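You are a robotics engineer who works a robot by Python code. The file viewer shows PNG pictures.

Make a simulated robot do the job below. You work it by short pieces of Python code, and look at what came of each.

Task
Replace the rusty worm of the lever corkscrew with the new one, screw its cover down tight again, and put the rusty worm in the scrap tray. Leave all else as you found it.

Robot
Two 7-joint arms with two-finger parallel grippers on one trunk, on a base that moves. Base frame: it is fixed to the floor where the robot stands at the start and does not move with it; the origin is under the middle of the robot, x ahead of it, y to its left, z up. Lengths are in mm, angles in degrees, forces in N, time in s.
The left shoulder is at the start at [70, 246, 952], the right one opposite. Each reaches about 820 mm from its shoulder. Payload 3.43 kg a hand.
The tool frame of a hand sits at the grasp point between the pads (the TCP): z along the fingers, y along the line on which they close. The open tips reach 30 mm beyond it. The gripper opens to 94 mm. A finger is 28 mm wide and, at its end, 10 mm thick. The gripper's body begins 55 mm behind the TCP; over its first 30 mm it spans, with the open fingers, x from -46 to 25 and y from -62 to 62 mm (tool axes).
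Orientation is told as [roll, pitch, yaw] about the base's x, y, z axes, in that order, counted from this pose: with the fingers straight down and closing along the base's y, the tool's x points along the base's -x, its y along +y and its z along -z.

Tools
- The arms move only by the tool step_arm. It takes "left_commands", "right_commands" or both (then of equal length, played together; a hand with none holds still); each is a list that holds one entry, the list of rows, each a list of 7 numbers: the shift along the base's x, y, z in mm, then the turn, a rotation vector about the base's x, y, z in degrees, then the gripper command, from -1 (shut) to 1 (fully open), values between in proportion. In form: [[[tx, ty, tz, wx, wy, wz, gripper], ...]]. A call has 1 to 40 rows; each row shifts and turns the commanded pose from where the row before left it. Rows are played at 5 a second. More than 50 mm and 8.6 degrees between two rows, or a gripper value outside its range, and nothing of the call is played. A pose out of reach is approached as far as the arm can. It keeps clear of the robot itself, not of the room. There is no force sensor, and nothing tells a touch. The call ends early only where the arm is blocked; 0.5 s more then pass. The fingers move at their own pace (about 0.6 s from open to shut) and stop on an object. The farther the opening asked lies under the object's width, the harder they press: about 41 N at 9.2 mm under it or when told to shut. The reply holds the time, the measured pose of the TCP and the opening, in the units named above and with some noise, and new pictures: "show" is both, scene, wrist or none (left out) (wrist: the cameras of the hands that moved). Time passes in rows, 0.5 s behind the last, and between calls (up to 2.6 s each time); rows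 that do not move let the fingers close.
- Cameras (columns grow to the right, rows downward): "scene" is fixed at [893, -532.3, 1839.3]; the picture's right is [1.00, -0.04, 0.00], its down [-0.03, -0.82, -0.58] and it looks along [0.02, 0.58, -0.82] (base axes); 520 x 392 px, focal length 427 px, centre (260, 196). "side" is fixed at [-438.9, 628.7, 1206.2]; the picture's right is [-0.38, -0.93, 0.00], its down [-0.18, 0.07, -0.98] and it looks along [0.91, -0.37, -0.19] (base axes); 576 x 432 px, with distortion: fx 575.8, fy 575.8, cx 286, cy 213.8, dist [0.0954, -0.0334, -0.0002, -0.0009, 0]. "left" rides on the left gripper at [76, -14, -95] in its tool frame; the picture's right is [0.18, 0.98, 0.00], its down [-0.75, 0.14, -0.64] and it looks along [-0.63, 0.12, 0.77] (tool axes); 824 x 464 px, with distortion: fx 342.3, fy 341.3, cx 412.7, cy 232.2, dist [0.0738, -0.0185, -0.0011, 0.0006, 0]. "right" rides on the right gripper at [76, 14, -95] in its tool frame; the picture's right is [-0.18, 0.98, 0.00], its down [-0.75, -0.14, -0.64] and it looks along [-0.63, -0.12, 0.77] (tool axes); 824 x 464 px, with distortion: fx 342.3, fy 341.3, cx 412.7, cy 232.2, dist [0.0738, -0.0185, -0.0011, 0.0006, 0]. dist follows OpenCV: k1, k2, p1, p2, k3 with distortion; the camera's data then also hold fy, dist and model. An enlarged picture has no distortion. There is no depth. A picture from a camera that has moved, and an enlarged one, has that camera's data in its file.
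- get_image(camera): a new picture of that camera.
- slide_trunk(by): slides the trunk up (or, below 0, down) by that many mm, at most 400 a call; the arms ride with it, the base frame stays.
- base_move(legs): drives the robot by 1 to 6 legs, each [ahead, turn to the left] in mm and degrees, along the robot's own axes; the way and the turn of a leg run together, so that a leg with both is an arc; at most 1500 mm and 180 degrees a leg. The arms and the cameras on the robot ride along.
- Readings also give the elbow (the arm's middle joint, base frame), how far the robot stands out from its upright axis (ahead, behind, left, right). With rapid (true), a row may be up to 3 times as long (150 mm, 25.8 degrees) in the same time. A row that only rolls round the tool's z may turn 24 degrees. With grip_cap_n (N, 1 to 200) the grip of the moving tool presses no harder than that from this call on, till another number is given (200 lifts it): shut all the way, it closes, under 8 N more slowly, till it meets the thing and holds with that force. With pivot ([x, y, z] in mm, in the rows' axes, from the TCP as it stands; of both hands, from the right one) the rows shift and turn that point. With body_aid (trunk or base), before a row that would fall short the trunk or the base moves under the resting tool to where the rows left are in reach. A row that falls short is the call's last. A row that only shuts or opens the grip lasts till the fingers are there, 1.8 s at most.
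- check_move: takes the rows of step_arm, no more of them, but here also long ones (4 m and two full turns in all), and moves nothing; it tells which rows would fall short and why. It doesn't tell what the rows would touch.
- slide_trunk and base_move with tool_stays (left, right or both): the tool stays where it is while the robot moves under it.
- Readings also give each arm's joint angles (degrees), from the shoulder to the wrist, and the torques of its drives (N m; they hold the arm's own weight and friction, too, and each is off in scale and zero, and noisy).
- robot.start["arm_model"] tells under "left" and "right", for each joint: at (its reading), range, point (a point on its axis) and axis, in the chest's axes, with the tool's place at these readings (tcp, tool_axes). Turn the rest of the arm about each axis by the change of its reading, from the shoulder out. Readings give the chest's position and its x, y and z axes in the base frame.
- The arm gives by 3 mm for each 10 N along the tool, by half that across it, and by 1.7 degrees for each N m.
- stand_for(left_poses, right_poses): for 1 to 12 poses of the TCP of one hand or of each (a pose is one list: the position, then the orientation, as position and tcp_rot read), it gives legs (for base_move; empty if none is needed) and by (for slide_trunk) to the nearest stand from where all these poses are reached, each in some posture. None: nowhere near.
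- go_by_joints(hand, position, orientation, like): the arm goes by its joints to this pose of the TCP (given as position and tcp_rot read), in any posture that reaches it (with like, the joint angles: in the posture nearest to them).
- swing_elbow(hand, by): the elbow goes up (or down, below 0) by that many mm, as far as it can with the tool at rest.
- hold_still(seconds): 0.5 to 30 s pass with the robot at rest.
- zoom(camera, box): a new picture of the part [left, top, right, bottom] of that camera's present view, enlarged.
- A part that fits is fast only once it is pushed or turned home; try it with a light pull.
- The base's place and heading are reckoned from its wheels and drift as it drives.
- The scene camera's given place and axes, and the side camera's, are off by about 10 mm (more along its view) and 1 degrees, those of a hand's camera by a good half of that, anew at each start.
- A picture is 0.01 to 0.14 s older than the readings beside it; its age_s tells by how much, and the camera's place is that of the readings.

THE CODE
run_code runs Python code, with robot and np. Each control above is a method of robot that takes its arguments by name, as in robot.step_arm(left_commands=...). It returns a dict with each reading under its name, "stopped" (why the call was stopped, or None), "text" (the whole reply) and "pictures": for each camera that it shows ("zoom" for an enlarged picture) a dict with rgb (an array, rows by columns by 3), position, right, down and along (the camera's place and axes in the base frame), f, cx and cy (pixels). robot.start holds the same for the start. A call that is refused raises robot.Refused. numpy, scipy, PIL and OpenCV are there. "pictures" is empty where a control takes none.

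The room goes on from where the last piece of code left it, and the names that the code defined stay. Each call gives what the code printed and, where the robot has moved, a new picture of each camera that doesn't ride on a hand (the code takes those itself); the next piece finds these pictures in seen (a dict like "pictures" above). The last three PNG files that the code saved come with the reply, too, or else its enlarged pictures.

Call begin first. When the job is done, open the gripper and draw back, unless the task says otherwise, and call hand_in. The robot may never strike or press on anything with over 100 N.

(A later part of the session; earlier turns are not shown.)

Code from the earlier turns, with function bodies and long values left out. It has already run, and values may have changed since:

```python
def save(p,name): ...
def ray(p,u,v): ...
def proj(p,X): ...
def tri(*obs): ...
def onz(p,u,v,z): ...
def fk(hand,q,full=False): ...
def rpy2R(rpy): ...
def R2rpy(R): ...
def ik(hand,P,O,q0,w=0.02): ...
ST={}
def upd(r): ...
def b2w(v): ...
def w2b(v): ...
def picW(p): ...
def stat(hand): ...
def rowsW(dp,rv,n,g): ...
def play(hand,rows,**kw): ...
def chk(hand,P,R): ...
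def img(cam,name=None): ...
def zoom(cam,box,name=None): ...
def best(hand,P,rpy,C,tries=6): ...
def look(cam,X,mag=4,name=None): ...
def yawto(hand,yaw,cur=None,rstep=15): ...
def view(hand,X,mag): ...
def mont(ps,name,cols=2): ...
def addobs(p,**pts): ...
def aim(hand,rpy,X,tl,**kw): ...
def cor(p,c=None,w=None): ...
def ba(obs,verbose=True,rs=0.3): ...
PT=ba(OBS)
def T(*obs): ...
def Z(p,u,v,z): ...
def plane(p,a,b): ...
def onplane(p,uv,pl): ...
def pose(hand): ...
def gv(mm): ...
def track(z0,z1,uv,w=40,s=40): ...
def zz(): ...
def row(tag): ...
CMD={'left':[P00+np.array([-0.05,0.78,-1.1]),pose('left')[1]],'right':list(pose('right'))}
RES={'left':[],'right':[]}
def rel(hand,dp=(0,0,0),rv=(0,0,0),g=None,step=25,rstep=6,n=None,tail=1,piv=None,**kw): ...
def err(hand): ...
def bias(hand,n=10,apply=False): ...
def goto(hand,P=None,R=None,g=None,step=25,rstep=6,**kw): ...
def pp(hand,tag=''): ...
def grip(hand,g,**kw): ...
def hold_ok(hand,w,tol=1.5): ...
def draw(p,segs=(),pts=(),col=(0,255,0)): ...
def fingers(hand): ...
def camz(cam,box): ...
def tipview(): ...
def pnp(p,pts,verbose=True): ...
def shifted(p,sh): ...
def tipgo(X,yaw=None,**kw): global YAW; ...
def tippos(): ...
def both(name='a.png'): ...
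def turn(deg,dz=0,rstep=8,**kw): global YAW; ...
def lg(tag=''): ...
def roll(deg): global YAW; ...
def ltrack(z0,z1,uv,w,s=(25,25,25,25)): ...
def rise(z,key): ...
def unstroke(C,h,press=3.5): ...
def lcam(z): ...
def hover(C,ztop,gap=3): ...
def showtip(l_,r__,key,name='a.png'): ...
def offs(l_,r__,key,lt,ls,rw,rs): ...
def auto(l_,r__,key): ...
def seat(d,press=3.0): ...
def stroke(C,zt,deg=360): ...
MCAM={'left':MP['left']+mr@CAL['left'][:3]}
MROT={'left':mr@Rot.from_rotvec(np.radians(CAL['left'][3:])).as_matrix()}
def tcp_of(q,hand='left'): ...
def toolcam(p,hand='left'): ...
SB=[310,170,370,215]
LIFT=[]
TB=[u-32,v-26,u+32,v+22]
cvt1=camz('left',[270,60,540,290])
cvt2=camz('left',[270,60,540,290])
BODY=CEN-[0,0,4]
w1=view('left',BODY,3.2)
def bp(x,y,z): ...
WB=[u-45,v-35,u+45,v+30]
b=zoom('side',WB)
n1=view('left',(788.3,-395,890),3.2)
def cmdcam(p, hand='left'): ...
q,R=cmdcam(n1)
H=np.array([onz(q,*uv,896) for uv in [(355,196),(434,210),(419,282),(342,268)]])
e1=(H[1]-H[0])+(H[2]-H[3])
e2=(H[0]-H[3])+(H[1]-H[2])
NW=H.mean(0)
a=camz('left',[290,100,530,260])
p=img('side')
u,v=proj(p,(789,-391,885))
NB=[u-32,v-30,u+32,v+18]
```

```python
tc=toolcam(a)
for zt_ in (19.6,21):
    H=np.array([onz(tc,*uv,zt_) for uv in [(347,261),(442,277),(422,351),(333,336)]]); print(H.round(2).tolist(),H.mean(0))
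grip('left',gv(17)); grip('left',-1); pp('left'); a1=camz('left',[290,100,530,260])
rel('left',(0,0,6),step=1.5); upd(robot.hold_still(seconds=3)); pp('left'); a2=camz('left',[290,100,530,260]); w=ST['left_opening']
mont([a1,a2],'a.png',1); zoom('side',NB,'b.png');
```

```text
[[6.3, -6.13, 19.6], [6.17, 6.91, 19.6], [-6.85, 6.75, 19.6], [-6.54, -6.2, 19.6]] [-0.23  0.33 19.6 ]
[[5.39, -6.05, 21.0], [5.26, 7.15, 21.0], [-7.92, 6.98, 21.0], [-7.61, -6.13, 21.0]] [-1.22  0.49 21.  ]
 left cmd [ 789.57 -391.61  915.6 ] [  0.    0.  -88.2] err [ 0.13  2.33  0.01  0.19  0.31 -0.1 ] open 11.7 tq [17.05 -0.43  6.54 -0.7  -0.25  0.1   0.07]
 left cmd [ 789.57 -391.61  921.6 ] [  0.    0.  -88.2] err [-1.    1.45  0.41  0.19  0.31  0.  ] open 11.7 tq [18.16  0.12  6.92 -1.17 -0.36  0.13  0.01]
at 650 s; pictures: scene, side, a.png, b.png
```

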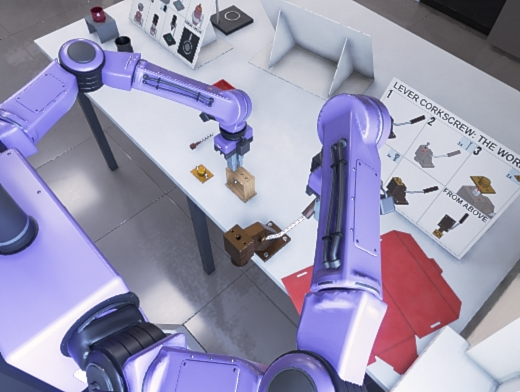

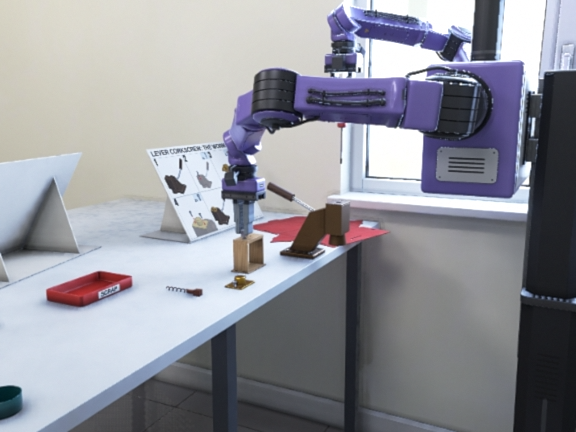

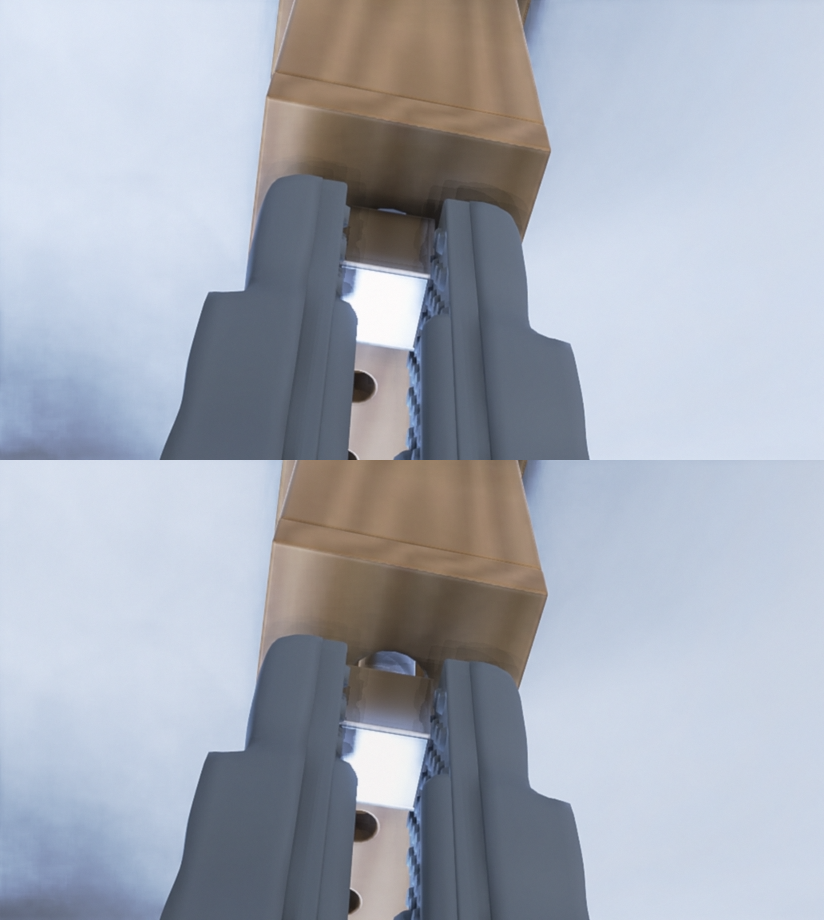

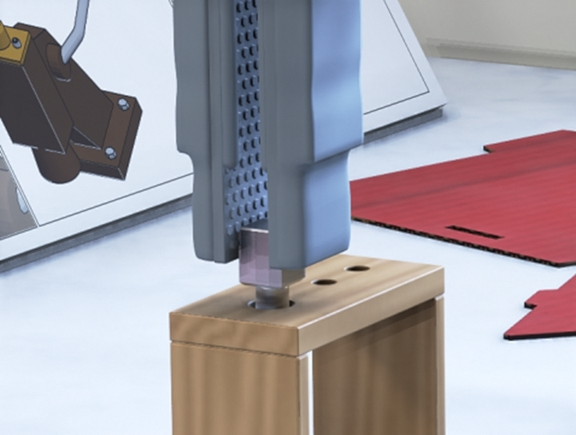

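```python
NB2=[u-45,v-48,u+45,v+38]; ims=[]
for i in range(5):
    rel('left',(0,0,17),step=2.5); pp('left'); hold_ok('left',11.7,0.8)
    if i in (1,2,4): ims.append(zoom('side',NB2)['rgb'][:,130:450])
    if abs(err('left')[2])>4 or np.abs(err('left')[3:]).max()>1: print('snag?'); break
mont(ims,'a.png',3); save(camz('left',[290,60,530,260]),'b.png')
```

```text
left cmd [ 789.57 -391.61  938.6 ] [  0.    0.  -88.2] err [-1.17  0.16 -1.39  0.19  0.31  0.  ] open 11.7 tq [18.49  0.07  7.05 -1.55 -0.21  0.02  0.05]
 left cmd [ 789.57 -391.61  955.6 ] [  0.    0.  -88.2] err [-0.71  0.55  0.11  0.09  0.3   0.  ] open 11.7 tq [18.58  0.04  7.44 -1.7  -0.26 -0.05 -0.02]
 left cmd [ 789.57 -391.61  972.6 ] [  0.    0.  -88.2] err [-0.81 -0.8  -0.69  0.18  0.51  0.  ] open 11.7 tq [18.45 -0.63  7.2  -1.63 -0.33  0.05  0.02]
 left cmd [ 789.57 -391.61  989.6 ] [  0.    0.  -88.2] err [-1.42 -0.29 -0.39  0.19  0.31 -0.1 ] open 11.7 tq [18.22 -0.14  7.29 -1.49 -0.32  0.03  0.06]
 left cmd [ 789.57 -391.61 1006.6 ] [  0.    0.  -88.2] err [-0.27  1.23 -1.79  0.19  0.31  0.  ] open 11.7 tq [18.26 -0.56  7.44 -1.69 -0.25  0.01 -0.03]
at 659 s; pictures: scene, side, a.png, b.png
```

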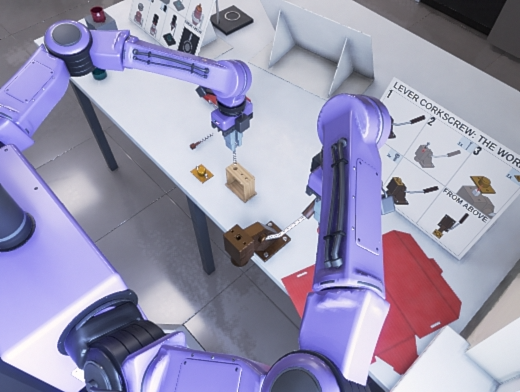

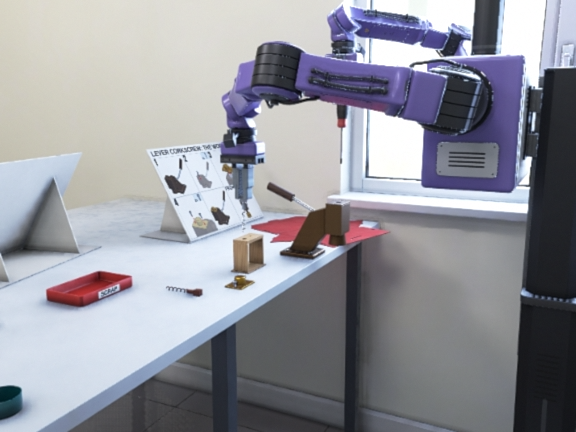

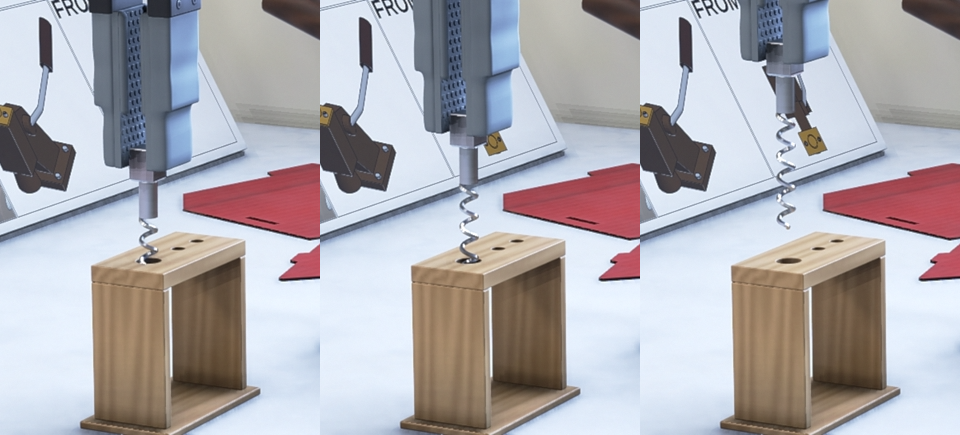

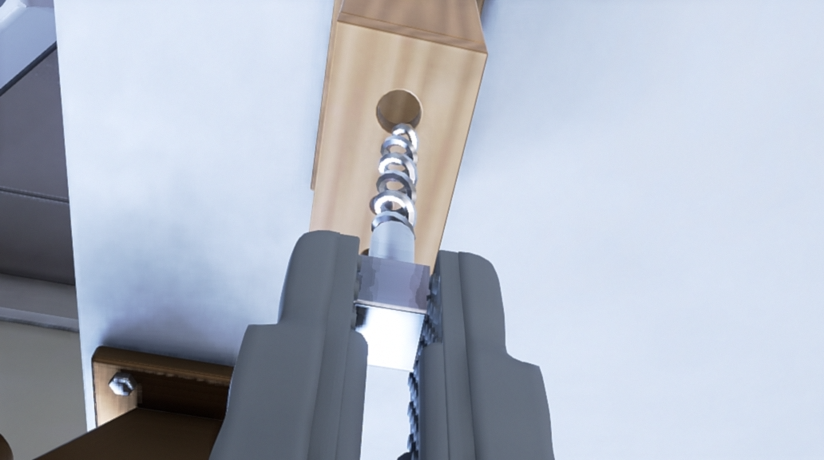

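```python
goto('left',(789,-391,1090),step=10); hold_ok('left',11.7,0.8)
goto('left',(628.5,-591.3,1090),(0,0,-88.6),step=10); hold_ok('left',11.7,0.8); RES['left']=[]
for zc in (1082,1075,1070,1067): goto('left',(628.5,-591.3,zc),step=4)
bias('left'); pp('left')
a=camz('left',[320,50,510,157]); save(a,'a.png'); SB2=[305,160,372,215]; b=zoom('side',SB2,'b.png')
p=img('scene'); us,vs=proj(p,BODY); SCB=[us-43,vs-45,us+43,vs+20]; zoom('scene',SCB,'c.png');
```

```text
left bias [-1.02  0.1  -0.36 -0.1  -0.   -0.1 ] sd [0.3  0.19 0.48 0.   0.   0.  ] 4
 left cmd [ 628.5 -591.3 1067. ] [  0.    0.  -88.6] err [-1.12 -0.14 -1.19 -0.1  -0.   -0.1 ] open 11.7 tq [13.85  2.45  6.67 -3.1  -0.42  0.21  0.06]
at 670 s; pictures: scene, side, a.png, b.png, c.png
```

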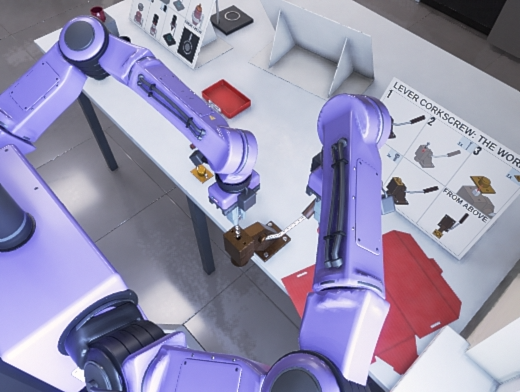

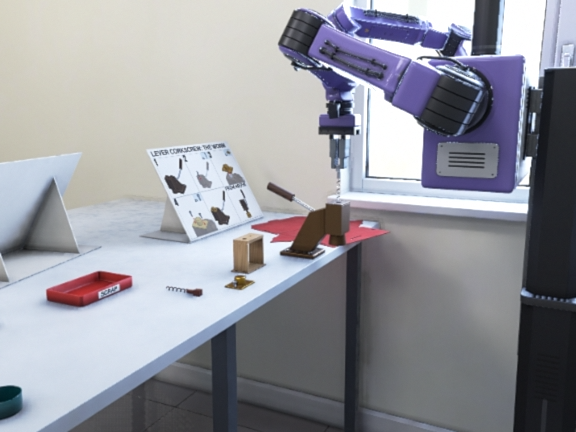

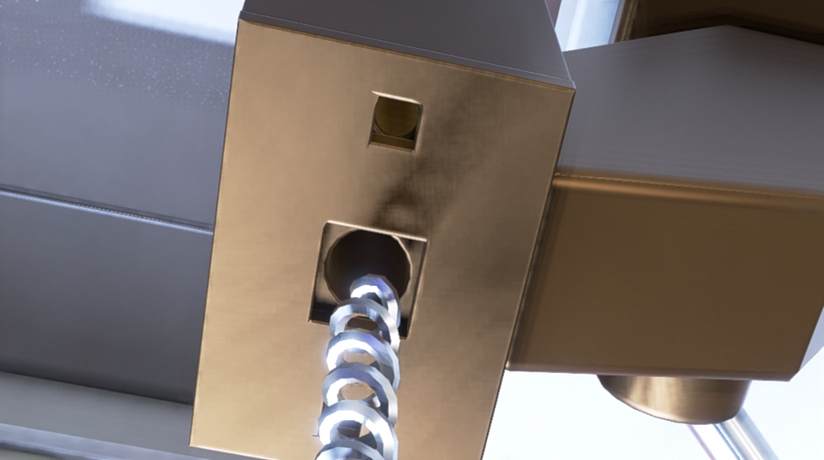

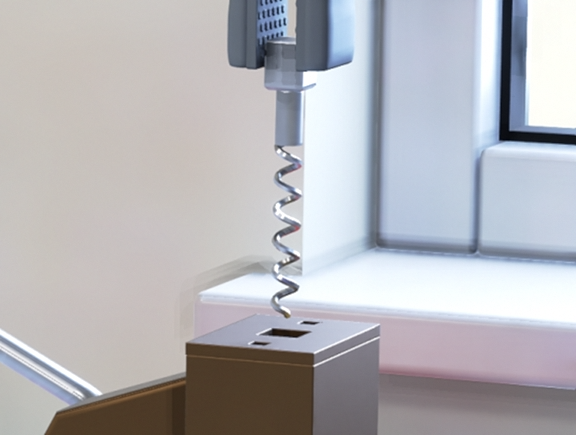

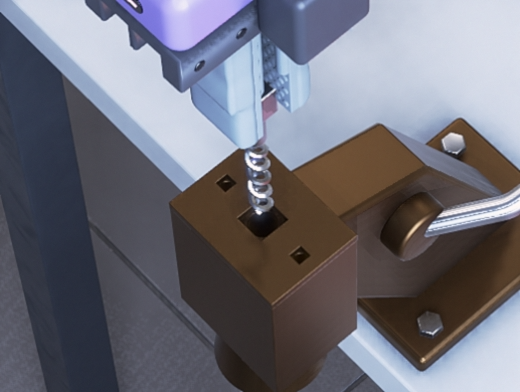

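```python
q=pnp(a,[('Bb',(238,18)),('Cb',(575,89)),('Ab',(189,446))]); P,R=tcp_of(q); print(P,R2rpy(R),P-CMD['left'][0])
SK=np.array([onz(q,*uv,949.4) for uv in [(325,220),(429,238),(409,338),(308,320)]]); print(SK,SK.mean(0))
dxy=SK.mean(0)-(P+R@np.array([-0.3,0,30])); print(dxy)
XY=CMD['left'][0][:2]+dxy[:2]
for zc in (1062,1056,1050,1035,1020,1005,995,989):
    goto('left',(*XY,zc),step=2.5); pp('left'); e=err('left')
    if e[2]>2 or np.abs(e[3:]).max()>0.9: print('touch?'); break
a=camz('left',[290,90,530,250]); save(a,'a.png'); zoom('side',SB,'b.png'); zoom('scene',SCB,'c.png');
```

```text
shift [ 0.73  0.21 -0.92] res 0.14761522949645062
[ 627.28 -590.79 1064.94] [  0.09  -0.15 -88.66] [-1.22  0.51 -2.06]
[[ 621.23 -584.15  949.4 ]
 [ 635.77 -583.51  949.4 ]
 [ 636.24 -598.2   949.4 ]
 [ 621.48 -598.65  949.4 ]] [ 628.68 -591.13  949.4 ]
[  1.35   0.04 -85.54]
 left cmd [ 629.85 -591.26 1062.  ] [  0.    0.  -88.6] err [-1.24  0.36 -0.69 -0.1  -0.   -0.1 ] open 11.7 tq [13.54  2.62  6.79 -3.28 -0.46  0.23  0.04]
 left cmd [ 629.85 -591.26 1056.  ] [  0.    0.  -88.6] err [-2.43  0.18  0.51 -0.1  -0.   -0.1 ] open 11.7 tq [13.8   2.64  6.54 -2.72 -0.34  0.22  0.  ]
 left cmd [ 629.85 -591.26 1050.  ] [  0.    0.  -88.6] err [-1.34 -0.08  0.31 -0.1  -0.   -0.2 ] open 11.7 tq [13.26  3.11  7.19 -2.8  -0.48  0.03  0.02]
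 left cmd [ 629.85 -591.26 1035.  ] [  0.    0.  -88.6] err [-2.62 -0.05  0.21 -0.1  -0.   -0.1 ] open 11.7 tq [13.76  2.79  6.91 -3.08 -0.42  0.13  0.1 ]
 left cmd [ 629.85 -591.26 1020.  ] [  0.    0.  -88.6] err [-2.09  0.28 -1.79 -0.1  -0.   -0.1 ] open 11.7 tq [13.65  2.69  6.69 -2.72 -0.5   0.14  0.12]
 left cmd [ 629.85 -591.26 1005.  ] [  0.    0.  -88.6] err [-2.05 -0.14  0.41 -0.1  -0.   -0.2 ] open 11.7 tq [13.87  1.89  6.73 -2.27 -0.42  0.17  0.07]
 left cmd [ 629.85 -591.26  995.  ] [  0.    0.  -88.6] err [-2.43  0.18 -0.29 -0.1  -0.   -0.2 ] open 11.7 tq [14.26  2.08  6.19 -2.67 -0.38  0.11 -0.03]
 left cmd [ 629.85 -591.26  989.  ] [  0.    0.  -88.6] err [-2.34  0.76 -0.99 -0.1  -0.   -0.2 ] open 11.7 tq [14.24  1.84  6.76 -2.24 -0.24  0.01  0.09]
at 679 s; pictures: scene, side, a.png, b.png, c.png
```

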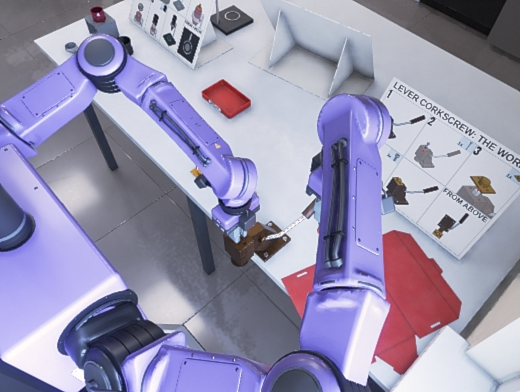

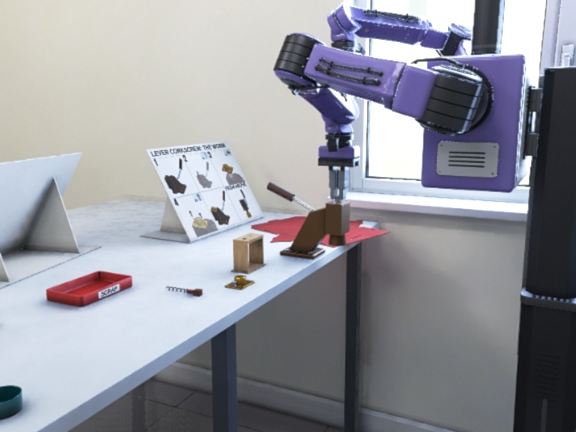

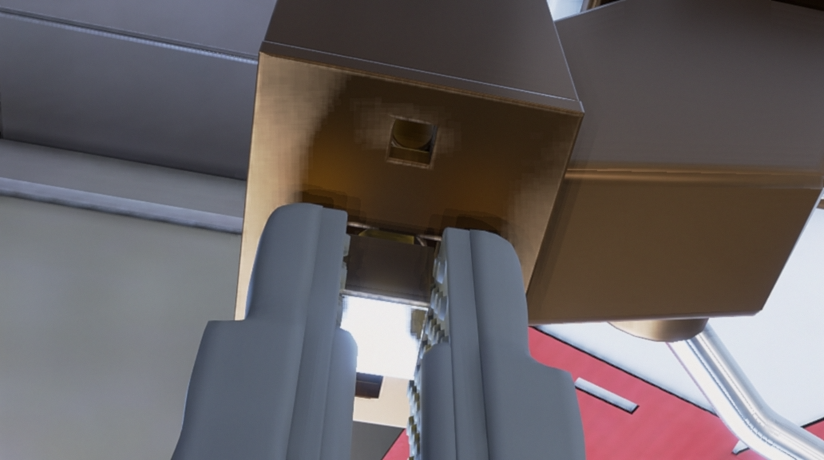

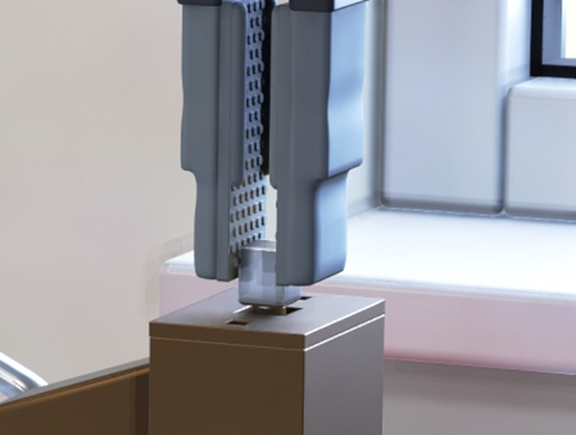

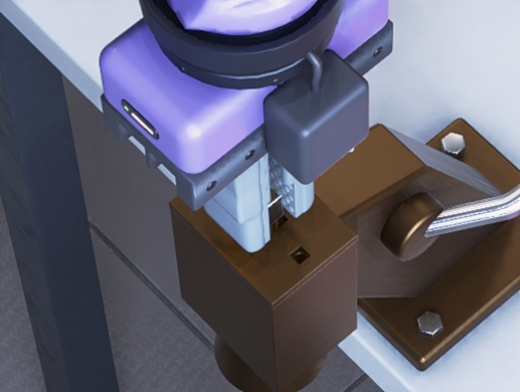

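```python
q=pnp(a,[('Bb',(259,51)),('Cb',(584,115)),(bp(-3.2,25.2,949.4),(393,116)),(bp(3.2,25.2,949.4),(437,124)),(bp(3.2,18.8,949.4),(432,168)),(bp(-3.2,18.8,949.4),(387,160))]); P,R=tcp_of(q); print(P,R2rpy(R),P-CMD['left'][0])
tc=toolcam(a); print([onz(tc,*uv,35.6) for uv in [(349,237),(436,248)]],[onz(tc,*uv,19.6) for uv in [(342,291),(429,305)]])
print('head centre',P+R@np.array([-0.3,0,35.6]),'socket',SK.mean(0))
print('socket near edge',[onz(q,*uv,949.4) for uv in [(350,224),(440,238)]])
```

```text
shift [ 1.81 -0.87 -2.12] res 0.49939877586775955
[ 628.47 -590.26  985.73] [  0.07  -0.07 -88.65] [-1.38  1.01 -3.27]
[array([ 5.02, -6.35, 35.6 ]), array([ 5.61,  6.57, 35.6 ])] [array([ 5.96, -6.74, 19.6 ]), array([ 5.94,  5.14, 19.6 ])]
head centre [ 628.52 -590.6   950.13] socket [ 628.68 -591.13  949.4 ]
socket near edge [array([ 621.85, -583.68,  949.4 ]), array([ 635.26, -583.18,  949.4 ])]
at 679 s; pictures: none, as the robot has not moved
```

```python
XY=XY+[0,-0.6]; ims=[]
for zc in (987,985.2,983.5,982):
    goto('left',(*XY,zc),step=1,tail=2); pp('left'); ims.append(zoom('side',SB)['rgb'][180:400,120:420])
    if err('left')[2]>1.8: print('touch'); break
mont(ims,'a.png',4); save(camz('left',[290,90,530,250]),'b.png')
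```

```text
left cmd [ 629.85 -591.86  987.  ] [  0.    0.  -88.6] err [-3.11 -0.34 -0.19 -0.1  -0.   -0.2 ] open 11.7 tq [13.94  1.89  7.05 -2.34 -0.37  0.11  0.01]
 left cmd [ 629.85 -591.86  985.2 ] [  0.    0.  -88.6] err [-2.18  0.31 -0.59 -0.2  -0.1  -0.2 ] open 11.7 tq [14.01  2.99  6.66 -1.98 -0.25  0.01  0.05]
 left cmd [ 629.85 -591.86  983.5 ] [  0.    0.  -88.6] err [-1.82  0.27 -0.19 -0.1  -0.1  -0.1 ] open 11.7 tq [14.14  1.23  6.8  -0.94 -0.02  0.36  0.08]
 left cmd [ 629.85 -591.86  982.  ] [  0.    0.  -88.6] err [-1.59  0.86  0.31 -0.2  -0.1  -0.2 ] open 11.7 tq [13.27  1.87  5.9  -0.83  0.04  0.06  0.14]
at 683 s; pictures: scene, side, a.png, b.png
```

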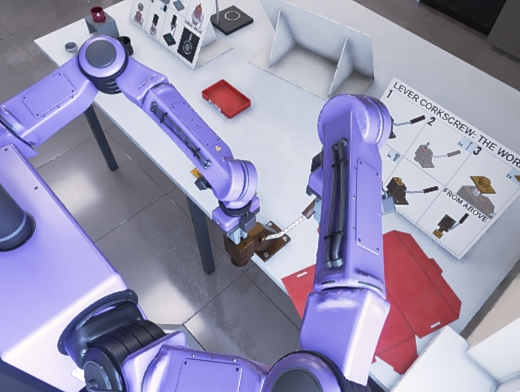

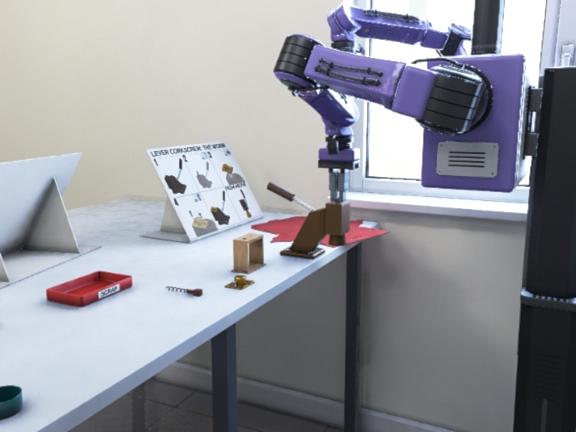

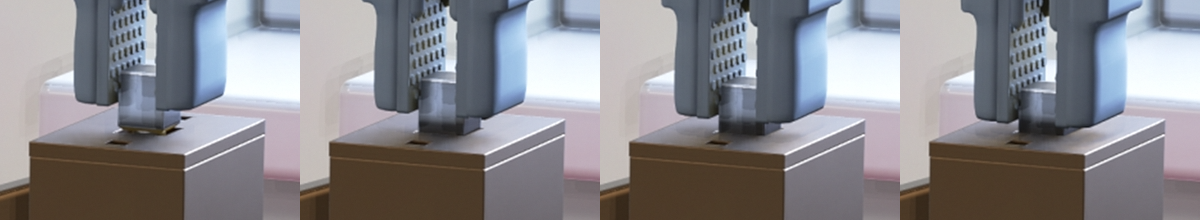

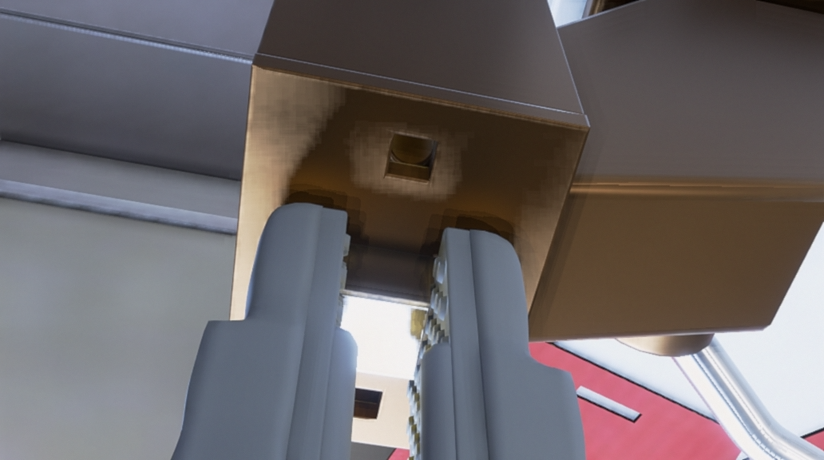

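```python
goto('left',(*XY,980.5),step=1,tail=2); pp('left'); s_a=zoom('side',SB)
goto('left',(*XY,979.3),step=1,tail=2); pp('left'); s_b=zoom('side',SB)
goto('left',(*XY,981),step=1,tail=2)
grip('left',gv(16)); grip('left',gv(34)); rel('left',(0,0,49),step=4); pp('left')
s_c=zoom('side',SB); w3=view('left',BODY,3.2)
mont([s['rgb'][180:400,120:420] for s in (s_a,s_b,s_c,LIFT[3][1])],'a.png',4); mont([w3,w1],'b.png',1)
```

```text
left cmd [ 629.85 -591.86  980.5 ] [  0.    0.  -88.6] err [-1.59  0.86  1.71 -0.2  -0.1  -0.2 ] open 11.7 tq [12.26  0.93  5.23 -0.34  0.03  0.02  0.08]
 left cmd [ 629.85 -591.86  979.3 ] [  0.    0.  -88.6] err [-1.59  0.86  2.91 -0.2  -0.1  -0.2 ] open 11.7 tq [10.96  0.82  4.76 -0.67  0.05  0.05  0.07]
 left cmd [ 629.85 -591.86 1030.  ] [  0.    0.  -88.6] err [-1.22 -1.67  0.01 -0.1  -0.   -0.1 ] open 33.6 tq [14.57  2.09  7.   -2.6  -0.29  0.05  0.06]
at 692 s; pictures: scene, side, a.png, b.png
```

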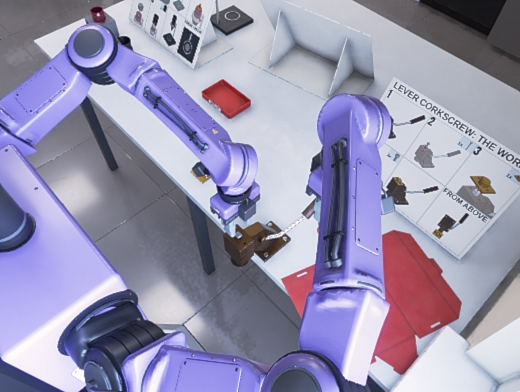

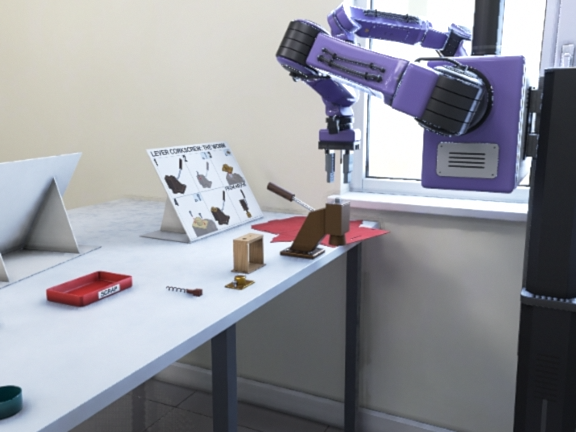

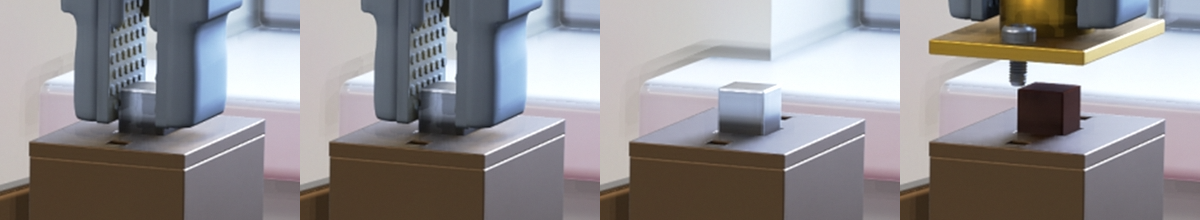

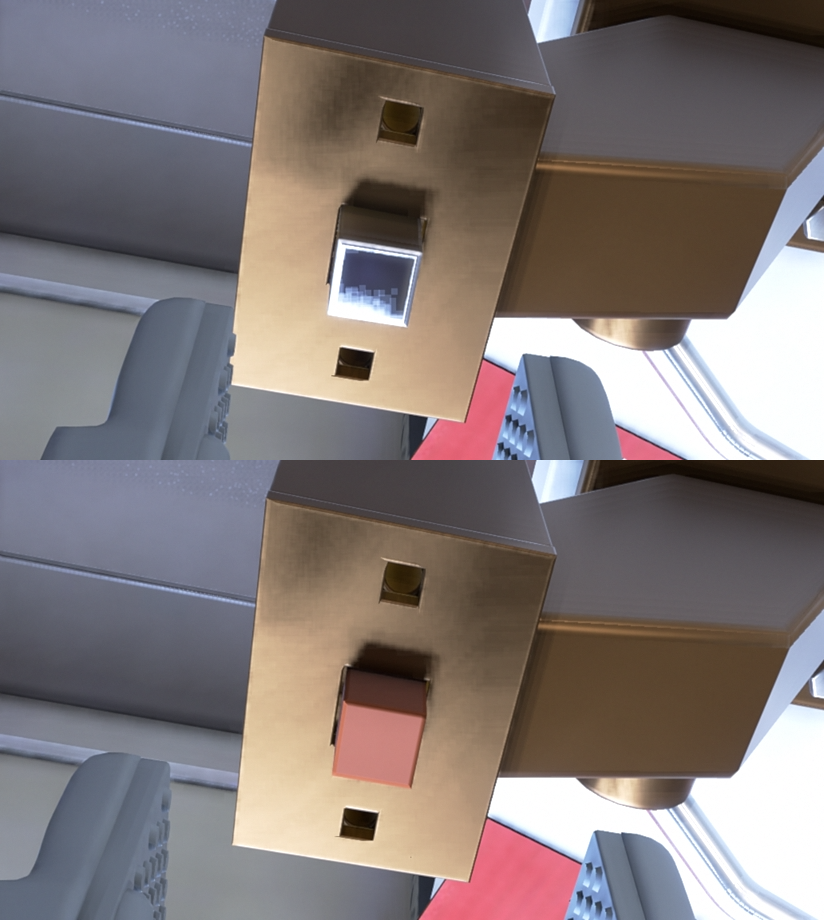

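```python
goto('left',(741,-290,1020),(0,-0.2,-89.1),step=15,g=gv(42)); RES['left']=[]
goto('left',(742,-290,900),step=12); goto('left',(742,-290,872),step=6); goto('left',(742,-290,861),step=4); bias('left'); pp('left')
c3=camz('left',[270,60,540,290]); mont([c3,cvt2],'a.png',1)
for uv in [(325,57),(522,95),(305,285),(463,308)]: print(ltrack(cvt2,c3,uv,18))
```

```text
left bias [-0.14  0.26 -1.39 -0.27  0.3  -0.17] sd [0.9  0.45 0.24 0.05 0.   0.05] 3
 left cmd [ 742. -290.  861.] [ -0.   -0.2 -89.1] err [-1.41 -0.37 -1.69 -0.3   0.3  -0.1 ] open 41.8 tq [14.77 -0.1   6.73  0.39 -0.49  0.24  0.1 ]
(array([-1.6 ,  0.34], dtype=float32), 0.9902431964874268)
(array([0.18, 0.69], dtype=float32), 0.9958390593528748)
(array([1.32, 0.35], dtype=float32), 0.9555420875549316)
(array([0.09, 2.13], dtype=float32), 0.9896665811538696)
at 702 s; pictures: scene, side, a.png
```

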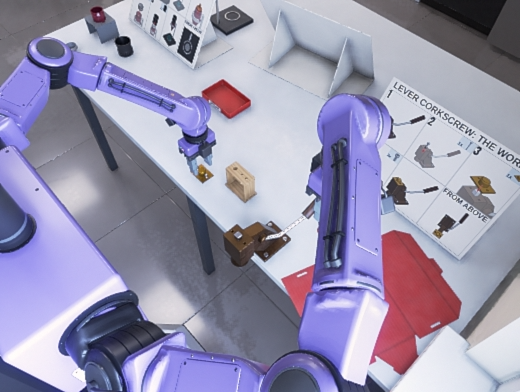

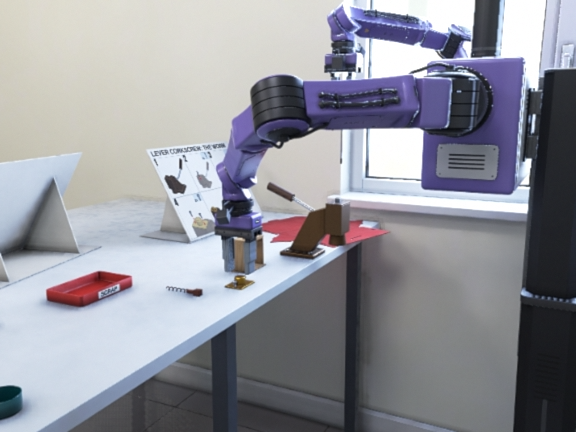

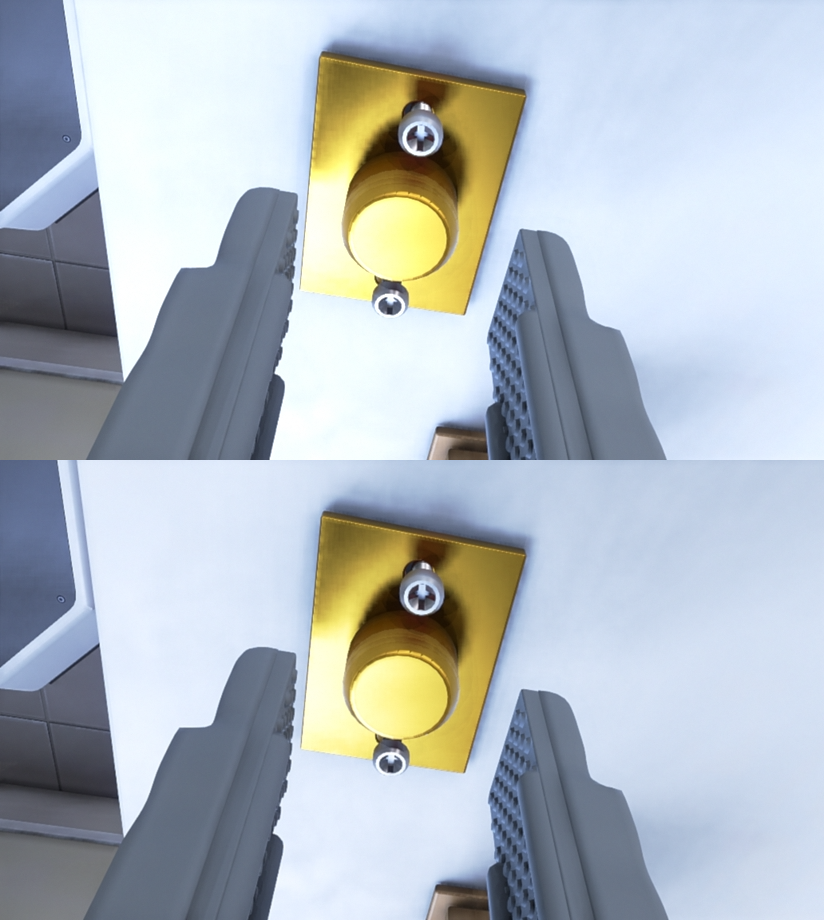

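```python
goto('left',(742,-290,836.5),step=3); pp('left'); c4=camz('left',[270,60,540,290])
for uv in [(312,100),(537,142),(292,345),(468,370)]: print(ltrack(cvt1,c4,uv,18))
grip('left',gv(30)); grip('left',-1); pp('left')
rel('left',(0,0,6),step=1); a=zoom('side',TB)['rgb'][130:400,90:480]; rel('left',(0,0,10),step=1.5); upd(robot.hold_still(seconds=2)); pp('left'); b=zoom('side',TB)['rgb'][130:400,90:480]
mont([a,b],'a.png'); c5=camz('left',[270,60,540,290]); save(c5,'b.png')
```

```text
left cmd [ 742.  -290.   836.5] [ -0.   -0.2 -89.1] err [-0.61  1.05 -1.59 -0.3   0.3  -0.2 ] open 41.8 tq [15.44 -0.22  6.48 -0.04 -0.41  0.21  0.07]
(array([-6.19,  0.79], dtype=float32), 0.9880231618881226)
(array([-6.13,  0.94], dtype=float32), 0.996081531047821)
(array([1.38, 0.36], dtype=float32), 0.9670119881629944)
(array([-4.2 , -0.12], dtype=float32), 0.9662339091300964)
 left cmd [ 742.  -290.   836.5] [ -0.   -0.2 -89.1] err [-0.73  1.53 -1.69 -0.3   0.3  -0.2 ] open 25.5 tq [16.06 -0.63  6.66  0.38 -0.42  0.11  0.07]
 left cmd [ 742.  -290.   852.5] [ -0.   -0.2 -89.1] err [ 0.38  0.99 -2.09 -0.3   0.3  -0.2 ] open 25.5 tq [15.97  0.26  7.32  0.05 -0.33  0.1   0.03]
at 711 s; pictures: scene, side, a.png, b.png
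```

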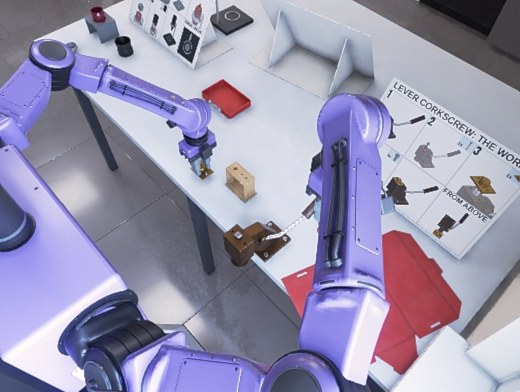

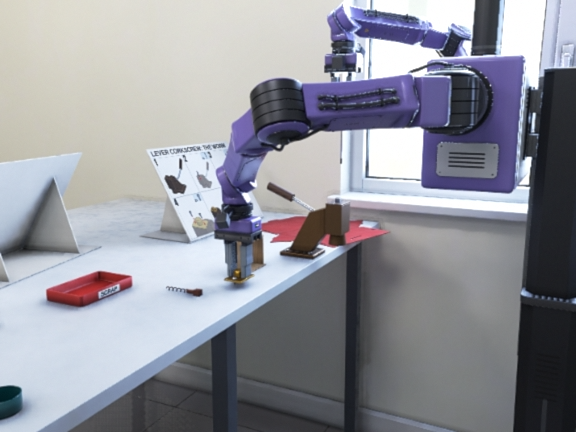

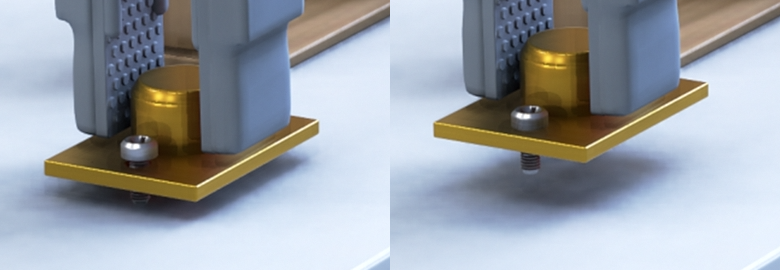

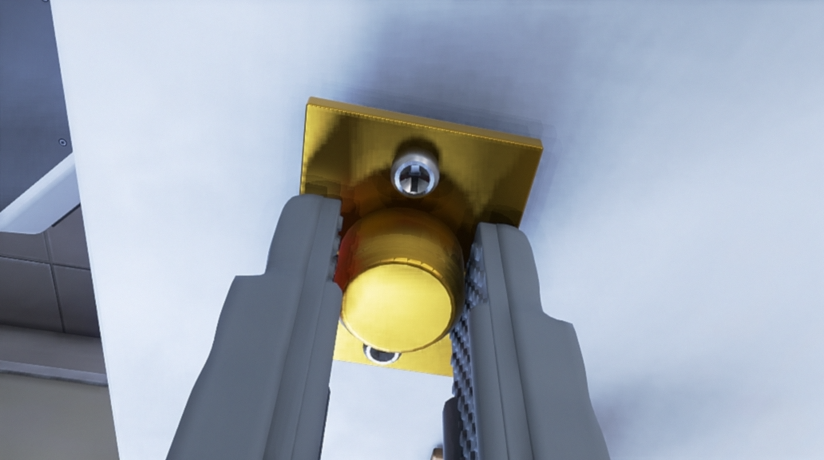

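```python
goto('left',(742,-290,900),step=6); goto('left',(742,-290,1035),step=10); hold_ok('left',25.5,0.6)
goto('left',(720,-540,1035),step=10); goto('left',(629.7,-591.5,1035),(0,-0.2,-89.2),step=8); hold_ok('left',25.5,0.6); RES['left']=[]
goto('left',(629.7,-591.5,1020),step=4); goto('left',(629.7,-591.5,1010.4),step=3); pp('left')
def cmpcov(k):
    s=zoom('side',SB); c=camz('left',[270,60,540,240]); ref=LIFT[k]
    mont([s['rgb'][100:400,120:420],ref[1]['rgb'][100:400,120:420]],'a.png'); mont([c,ref[2]],'b.png',1)
    return s,c
s,c=cmpcov(3)
for uv in [(153,228),(382,206),(303,240)]: print('side cover',ltrack(LIFT[3][1],s,uv,12,(10,10,10,10)))
for uv in [(280,128),(575,175)]: print('cover in hand',ltrack(LIFT[3][2],c,uv,12,(10,10,10,10)))
for uv in [(296,62),(553,112),(785,203)]: print('body',ltrack(LIFT[3][2],c,uv,14,(15,15,15,15)))
```

```text
left cmd [ 629.7 -591.5 1010.4] [ -0.   -0.2 -89.2] err [-1.02  1.45 -2.29 -0.3   0.3  -0.1 ] open 25.5 tq [14.32  2.42  7.32 -2.6  -0.36  0.17  0.05]
side cover (array([-0.19,  2.15], dtype=float32), 0.9924687743186951)
side cover (array([-0.01,  2.78], dtype=float32), 0.9395151138305664)
side cover (array([-0.04,  3.19], dtype=float32), 0.9950088262557983)
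cover in hand (array([0.14, 3.28], dtype=float32), 0.8181653022766113)
cover in hand (array([0.94, 4.4 ], dtype=float32), 0.9104112386703491)
body (array([ 3.72, 13.2 ], dtype=float32), 0.9857927560806274)
body (array([ 3.26, 12.86], dtype=float32), 0.9791591167449951)
body (array([6.66, 6.85], dtype=float32), 0.9665049314498901)
at 728 s; pictures: scene, side, a.png, b.png
```

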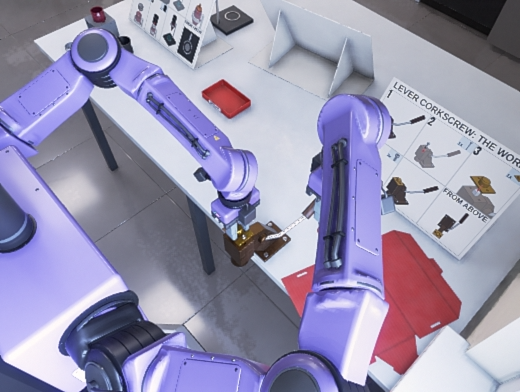

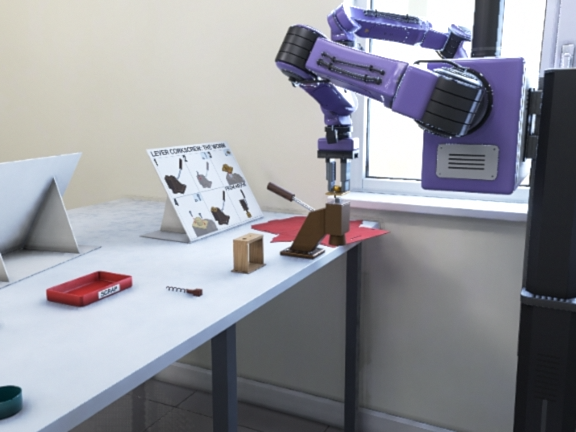

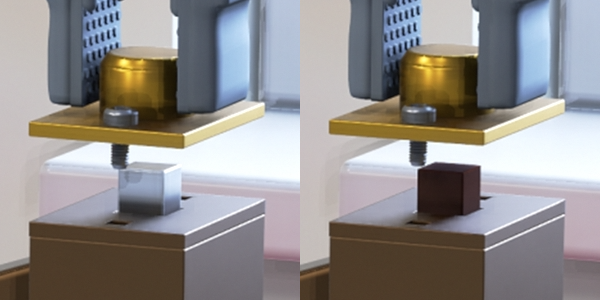

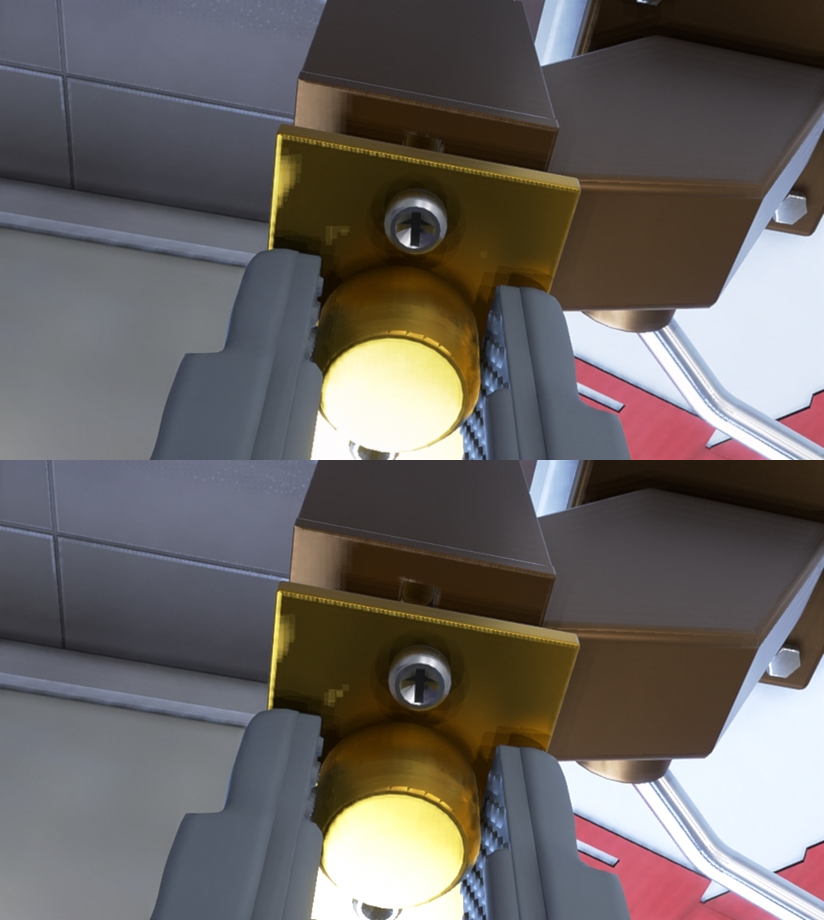

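```python
XY=np.array([629.7+0.77,-591.5-1.45]); ZS=1010.4+0.65-24
goto('left',(*XY,ZS+19),step=2); goto('left',(*XY,ZS+16),step=1.5); pp('left'); s,c=cmpcov(2)
goto('left',(*XY,ZS+10),step=1.5,tail=2); pp('left'); s,c=cmpcov(1)
for uv in [(153,276),(382,254),(303,290)]: print('side cover',ltrack(LIFT[1][1],s,uv,10,(10,10,10,10)))
for uv in [(280,128),(575,175)]: print('cover in hand',ltrack(LIFT[1][2],c,uv,12,(10,10,10,10)))
for uv in [(291,90),(563,138),(795,220)]: print('body',ltrack(LIFT[1][2],c,uv,12,(15,15,15,15)))
```

```text
left cmd [ 630.47 -592.95 1003.05] [ -0.   -0.2 -89.2] err [-0.47  1.53 -2.64 -0.2   0.3  -0.1 ] open 25.5 tq [14.31  1.68  7.04 -2.68 -0.4   0.19  0.  ]
 left cmd [ 630.47 -592.95  997.05] [ -0.   -0.2 -89.2] err [ 0.24  1.59  0.06 -0.3   0.3  -0.1 ] open 25.5 tq [12.34  1.48  5.6  -1.7  -0.47  0.15  0.1 ]
side cover (array([ -3.81, -10.  ]), 0.9790551066398621)
side cover (array([-4.28, -8.5 ], dtype=float32), 0.9639306664466858)
side cover (array([-3.89, -9.02], dtype=float32), 0.7430580258369446)
cover in hand (array([0.02, 3.66], dtype=float32), 0.8601782321929932)
cover in hand (array([0.89, 4.25], dtype=float32), 0.971168041229248)
body (array([-5.15, -6.21], dtype=float32), 0.984685480594635)
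body (array([-6.68, -6.2 ], dtype=float32), 0.9189150929450989)
body (array([ 1.1 , -2.67], dtype=float32), 0.8569996953010559)
at 731 s; pictures: scene, side, a.png, b.png
```

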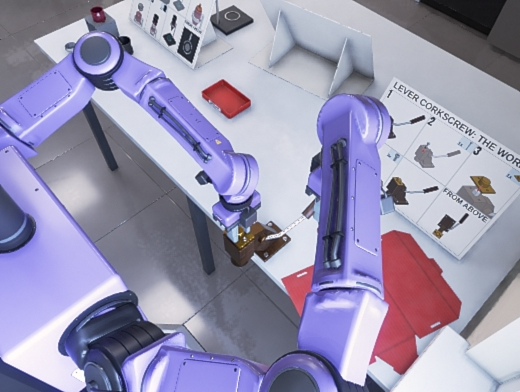

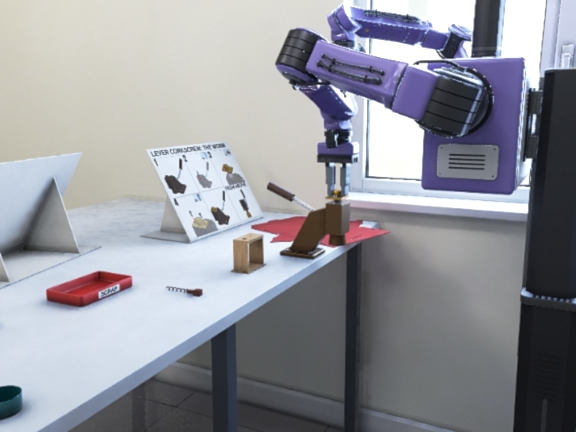

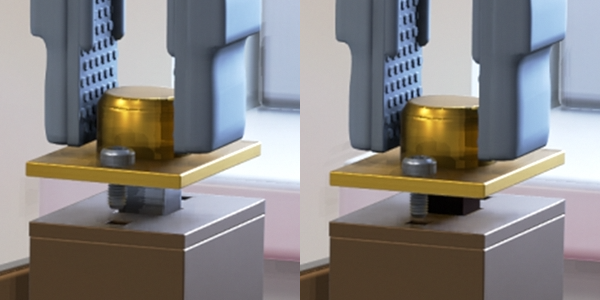

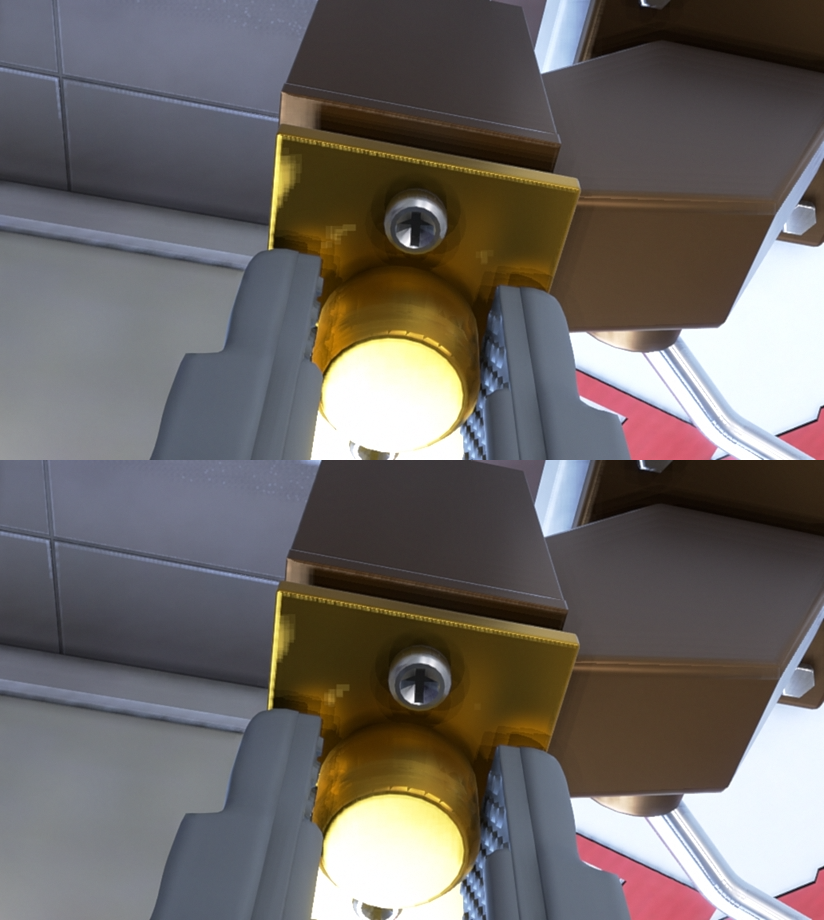

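```python
def covoff(k,s,c):
    ref=LIFT[k]; dz={1:0,2:-21,3:-49}[k]
    sd_=np.mean([ltrack(ref[1],s,(u_,v_+dz),10,(14,14,14,14))[0] for u_,v_ in [(153,276),(382,254)]],0)
    cu=np.mean([ltrack(ref[2],c,uv,12,(10,10,10,10))[0] for uv in [(280,128),(575,175)]],0)
    bpts=[PT['Bb'],PT['Cb']]; qc=cor(ref[2]); uvs={1:[(291,90),(563,138)],2:[(293,78),(559,127)],3:[(296,62),(553,112)]}[k]
    bo=np.mean([ltrack(ref[2],c,uv,12,(18,18,18,18))[0] for uv in uvs],0)
    Xb=(PT['Bb']+PT['Cb'])/2; Xc=Xb+[0,0,4+ref[0]-984.8]
    J=lambda q_,X:np.array([proj(q_,X+e)-proj(q_,X) for e in np.eye(3)]).T
    Jb,Jc,Js=J(qc,Xb),J(qc,Xc),J(ref[1],Xc)
    sc_=np.linalg.norm(Jb)/np.linalg.norm(Jc)
    d,res,_,_=np.linalg.lstsq(np.vstack([Jb,Js]),np.r_[cu*sc_-bo,sd_],rcond=None); print('side',sd_,'cover',cu,'body',bo,'-> offset',d,'res',np.sqrt(res)); return d
covoff(1,s,c)
XY=XY+[-1.2,0.4]
goto('left',(*XY,ZS+16),step=1.5,tail=2); pp('left'); s,c=cmpcov(2); d=covoff(2,s,c)
```

```text
side [-4.05 -9.05] cover [0.45 3.96] body [-5.91 -6.2 ] -> offset [ 1.15 -0.44  2.26] res [0.97]
 left cmd [ 629.27 -592.55 1003.05] [ -0.   -0.2 -89.2] err [-0.3   2.38 -2.04 -0.3   0.3  -0.1 ] open 25.5 tq [14.7   2.86  6.91 -1.92 -0.39  0.07  0.02]
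side [-0.8   1.58] cover [0.48 4.02] body [1.43 8.07] -> offset [-0.22  0.58 -0.31] res [0.8]
at 733 s; pictures: scene, side, a.png, b.png
```

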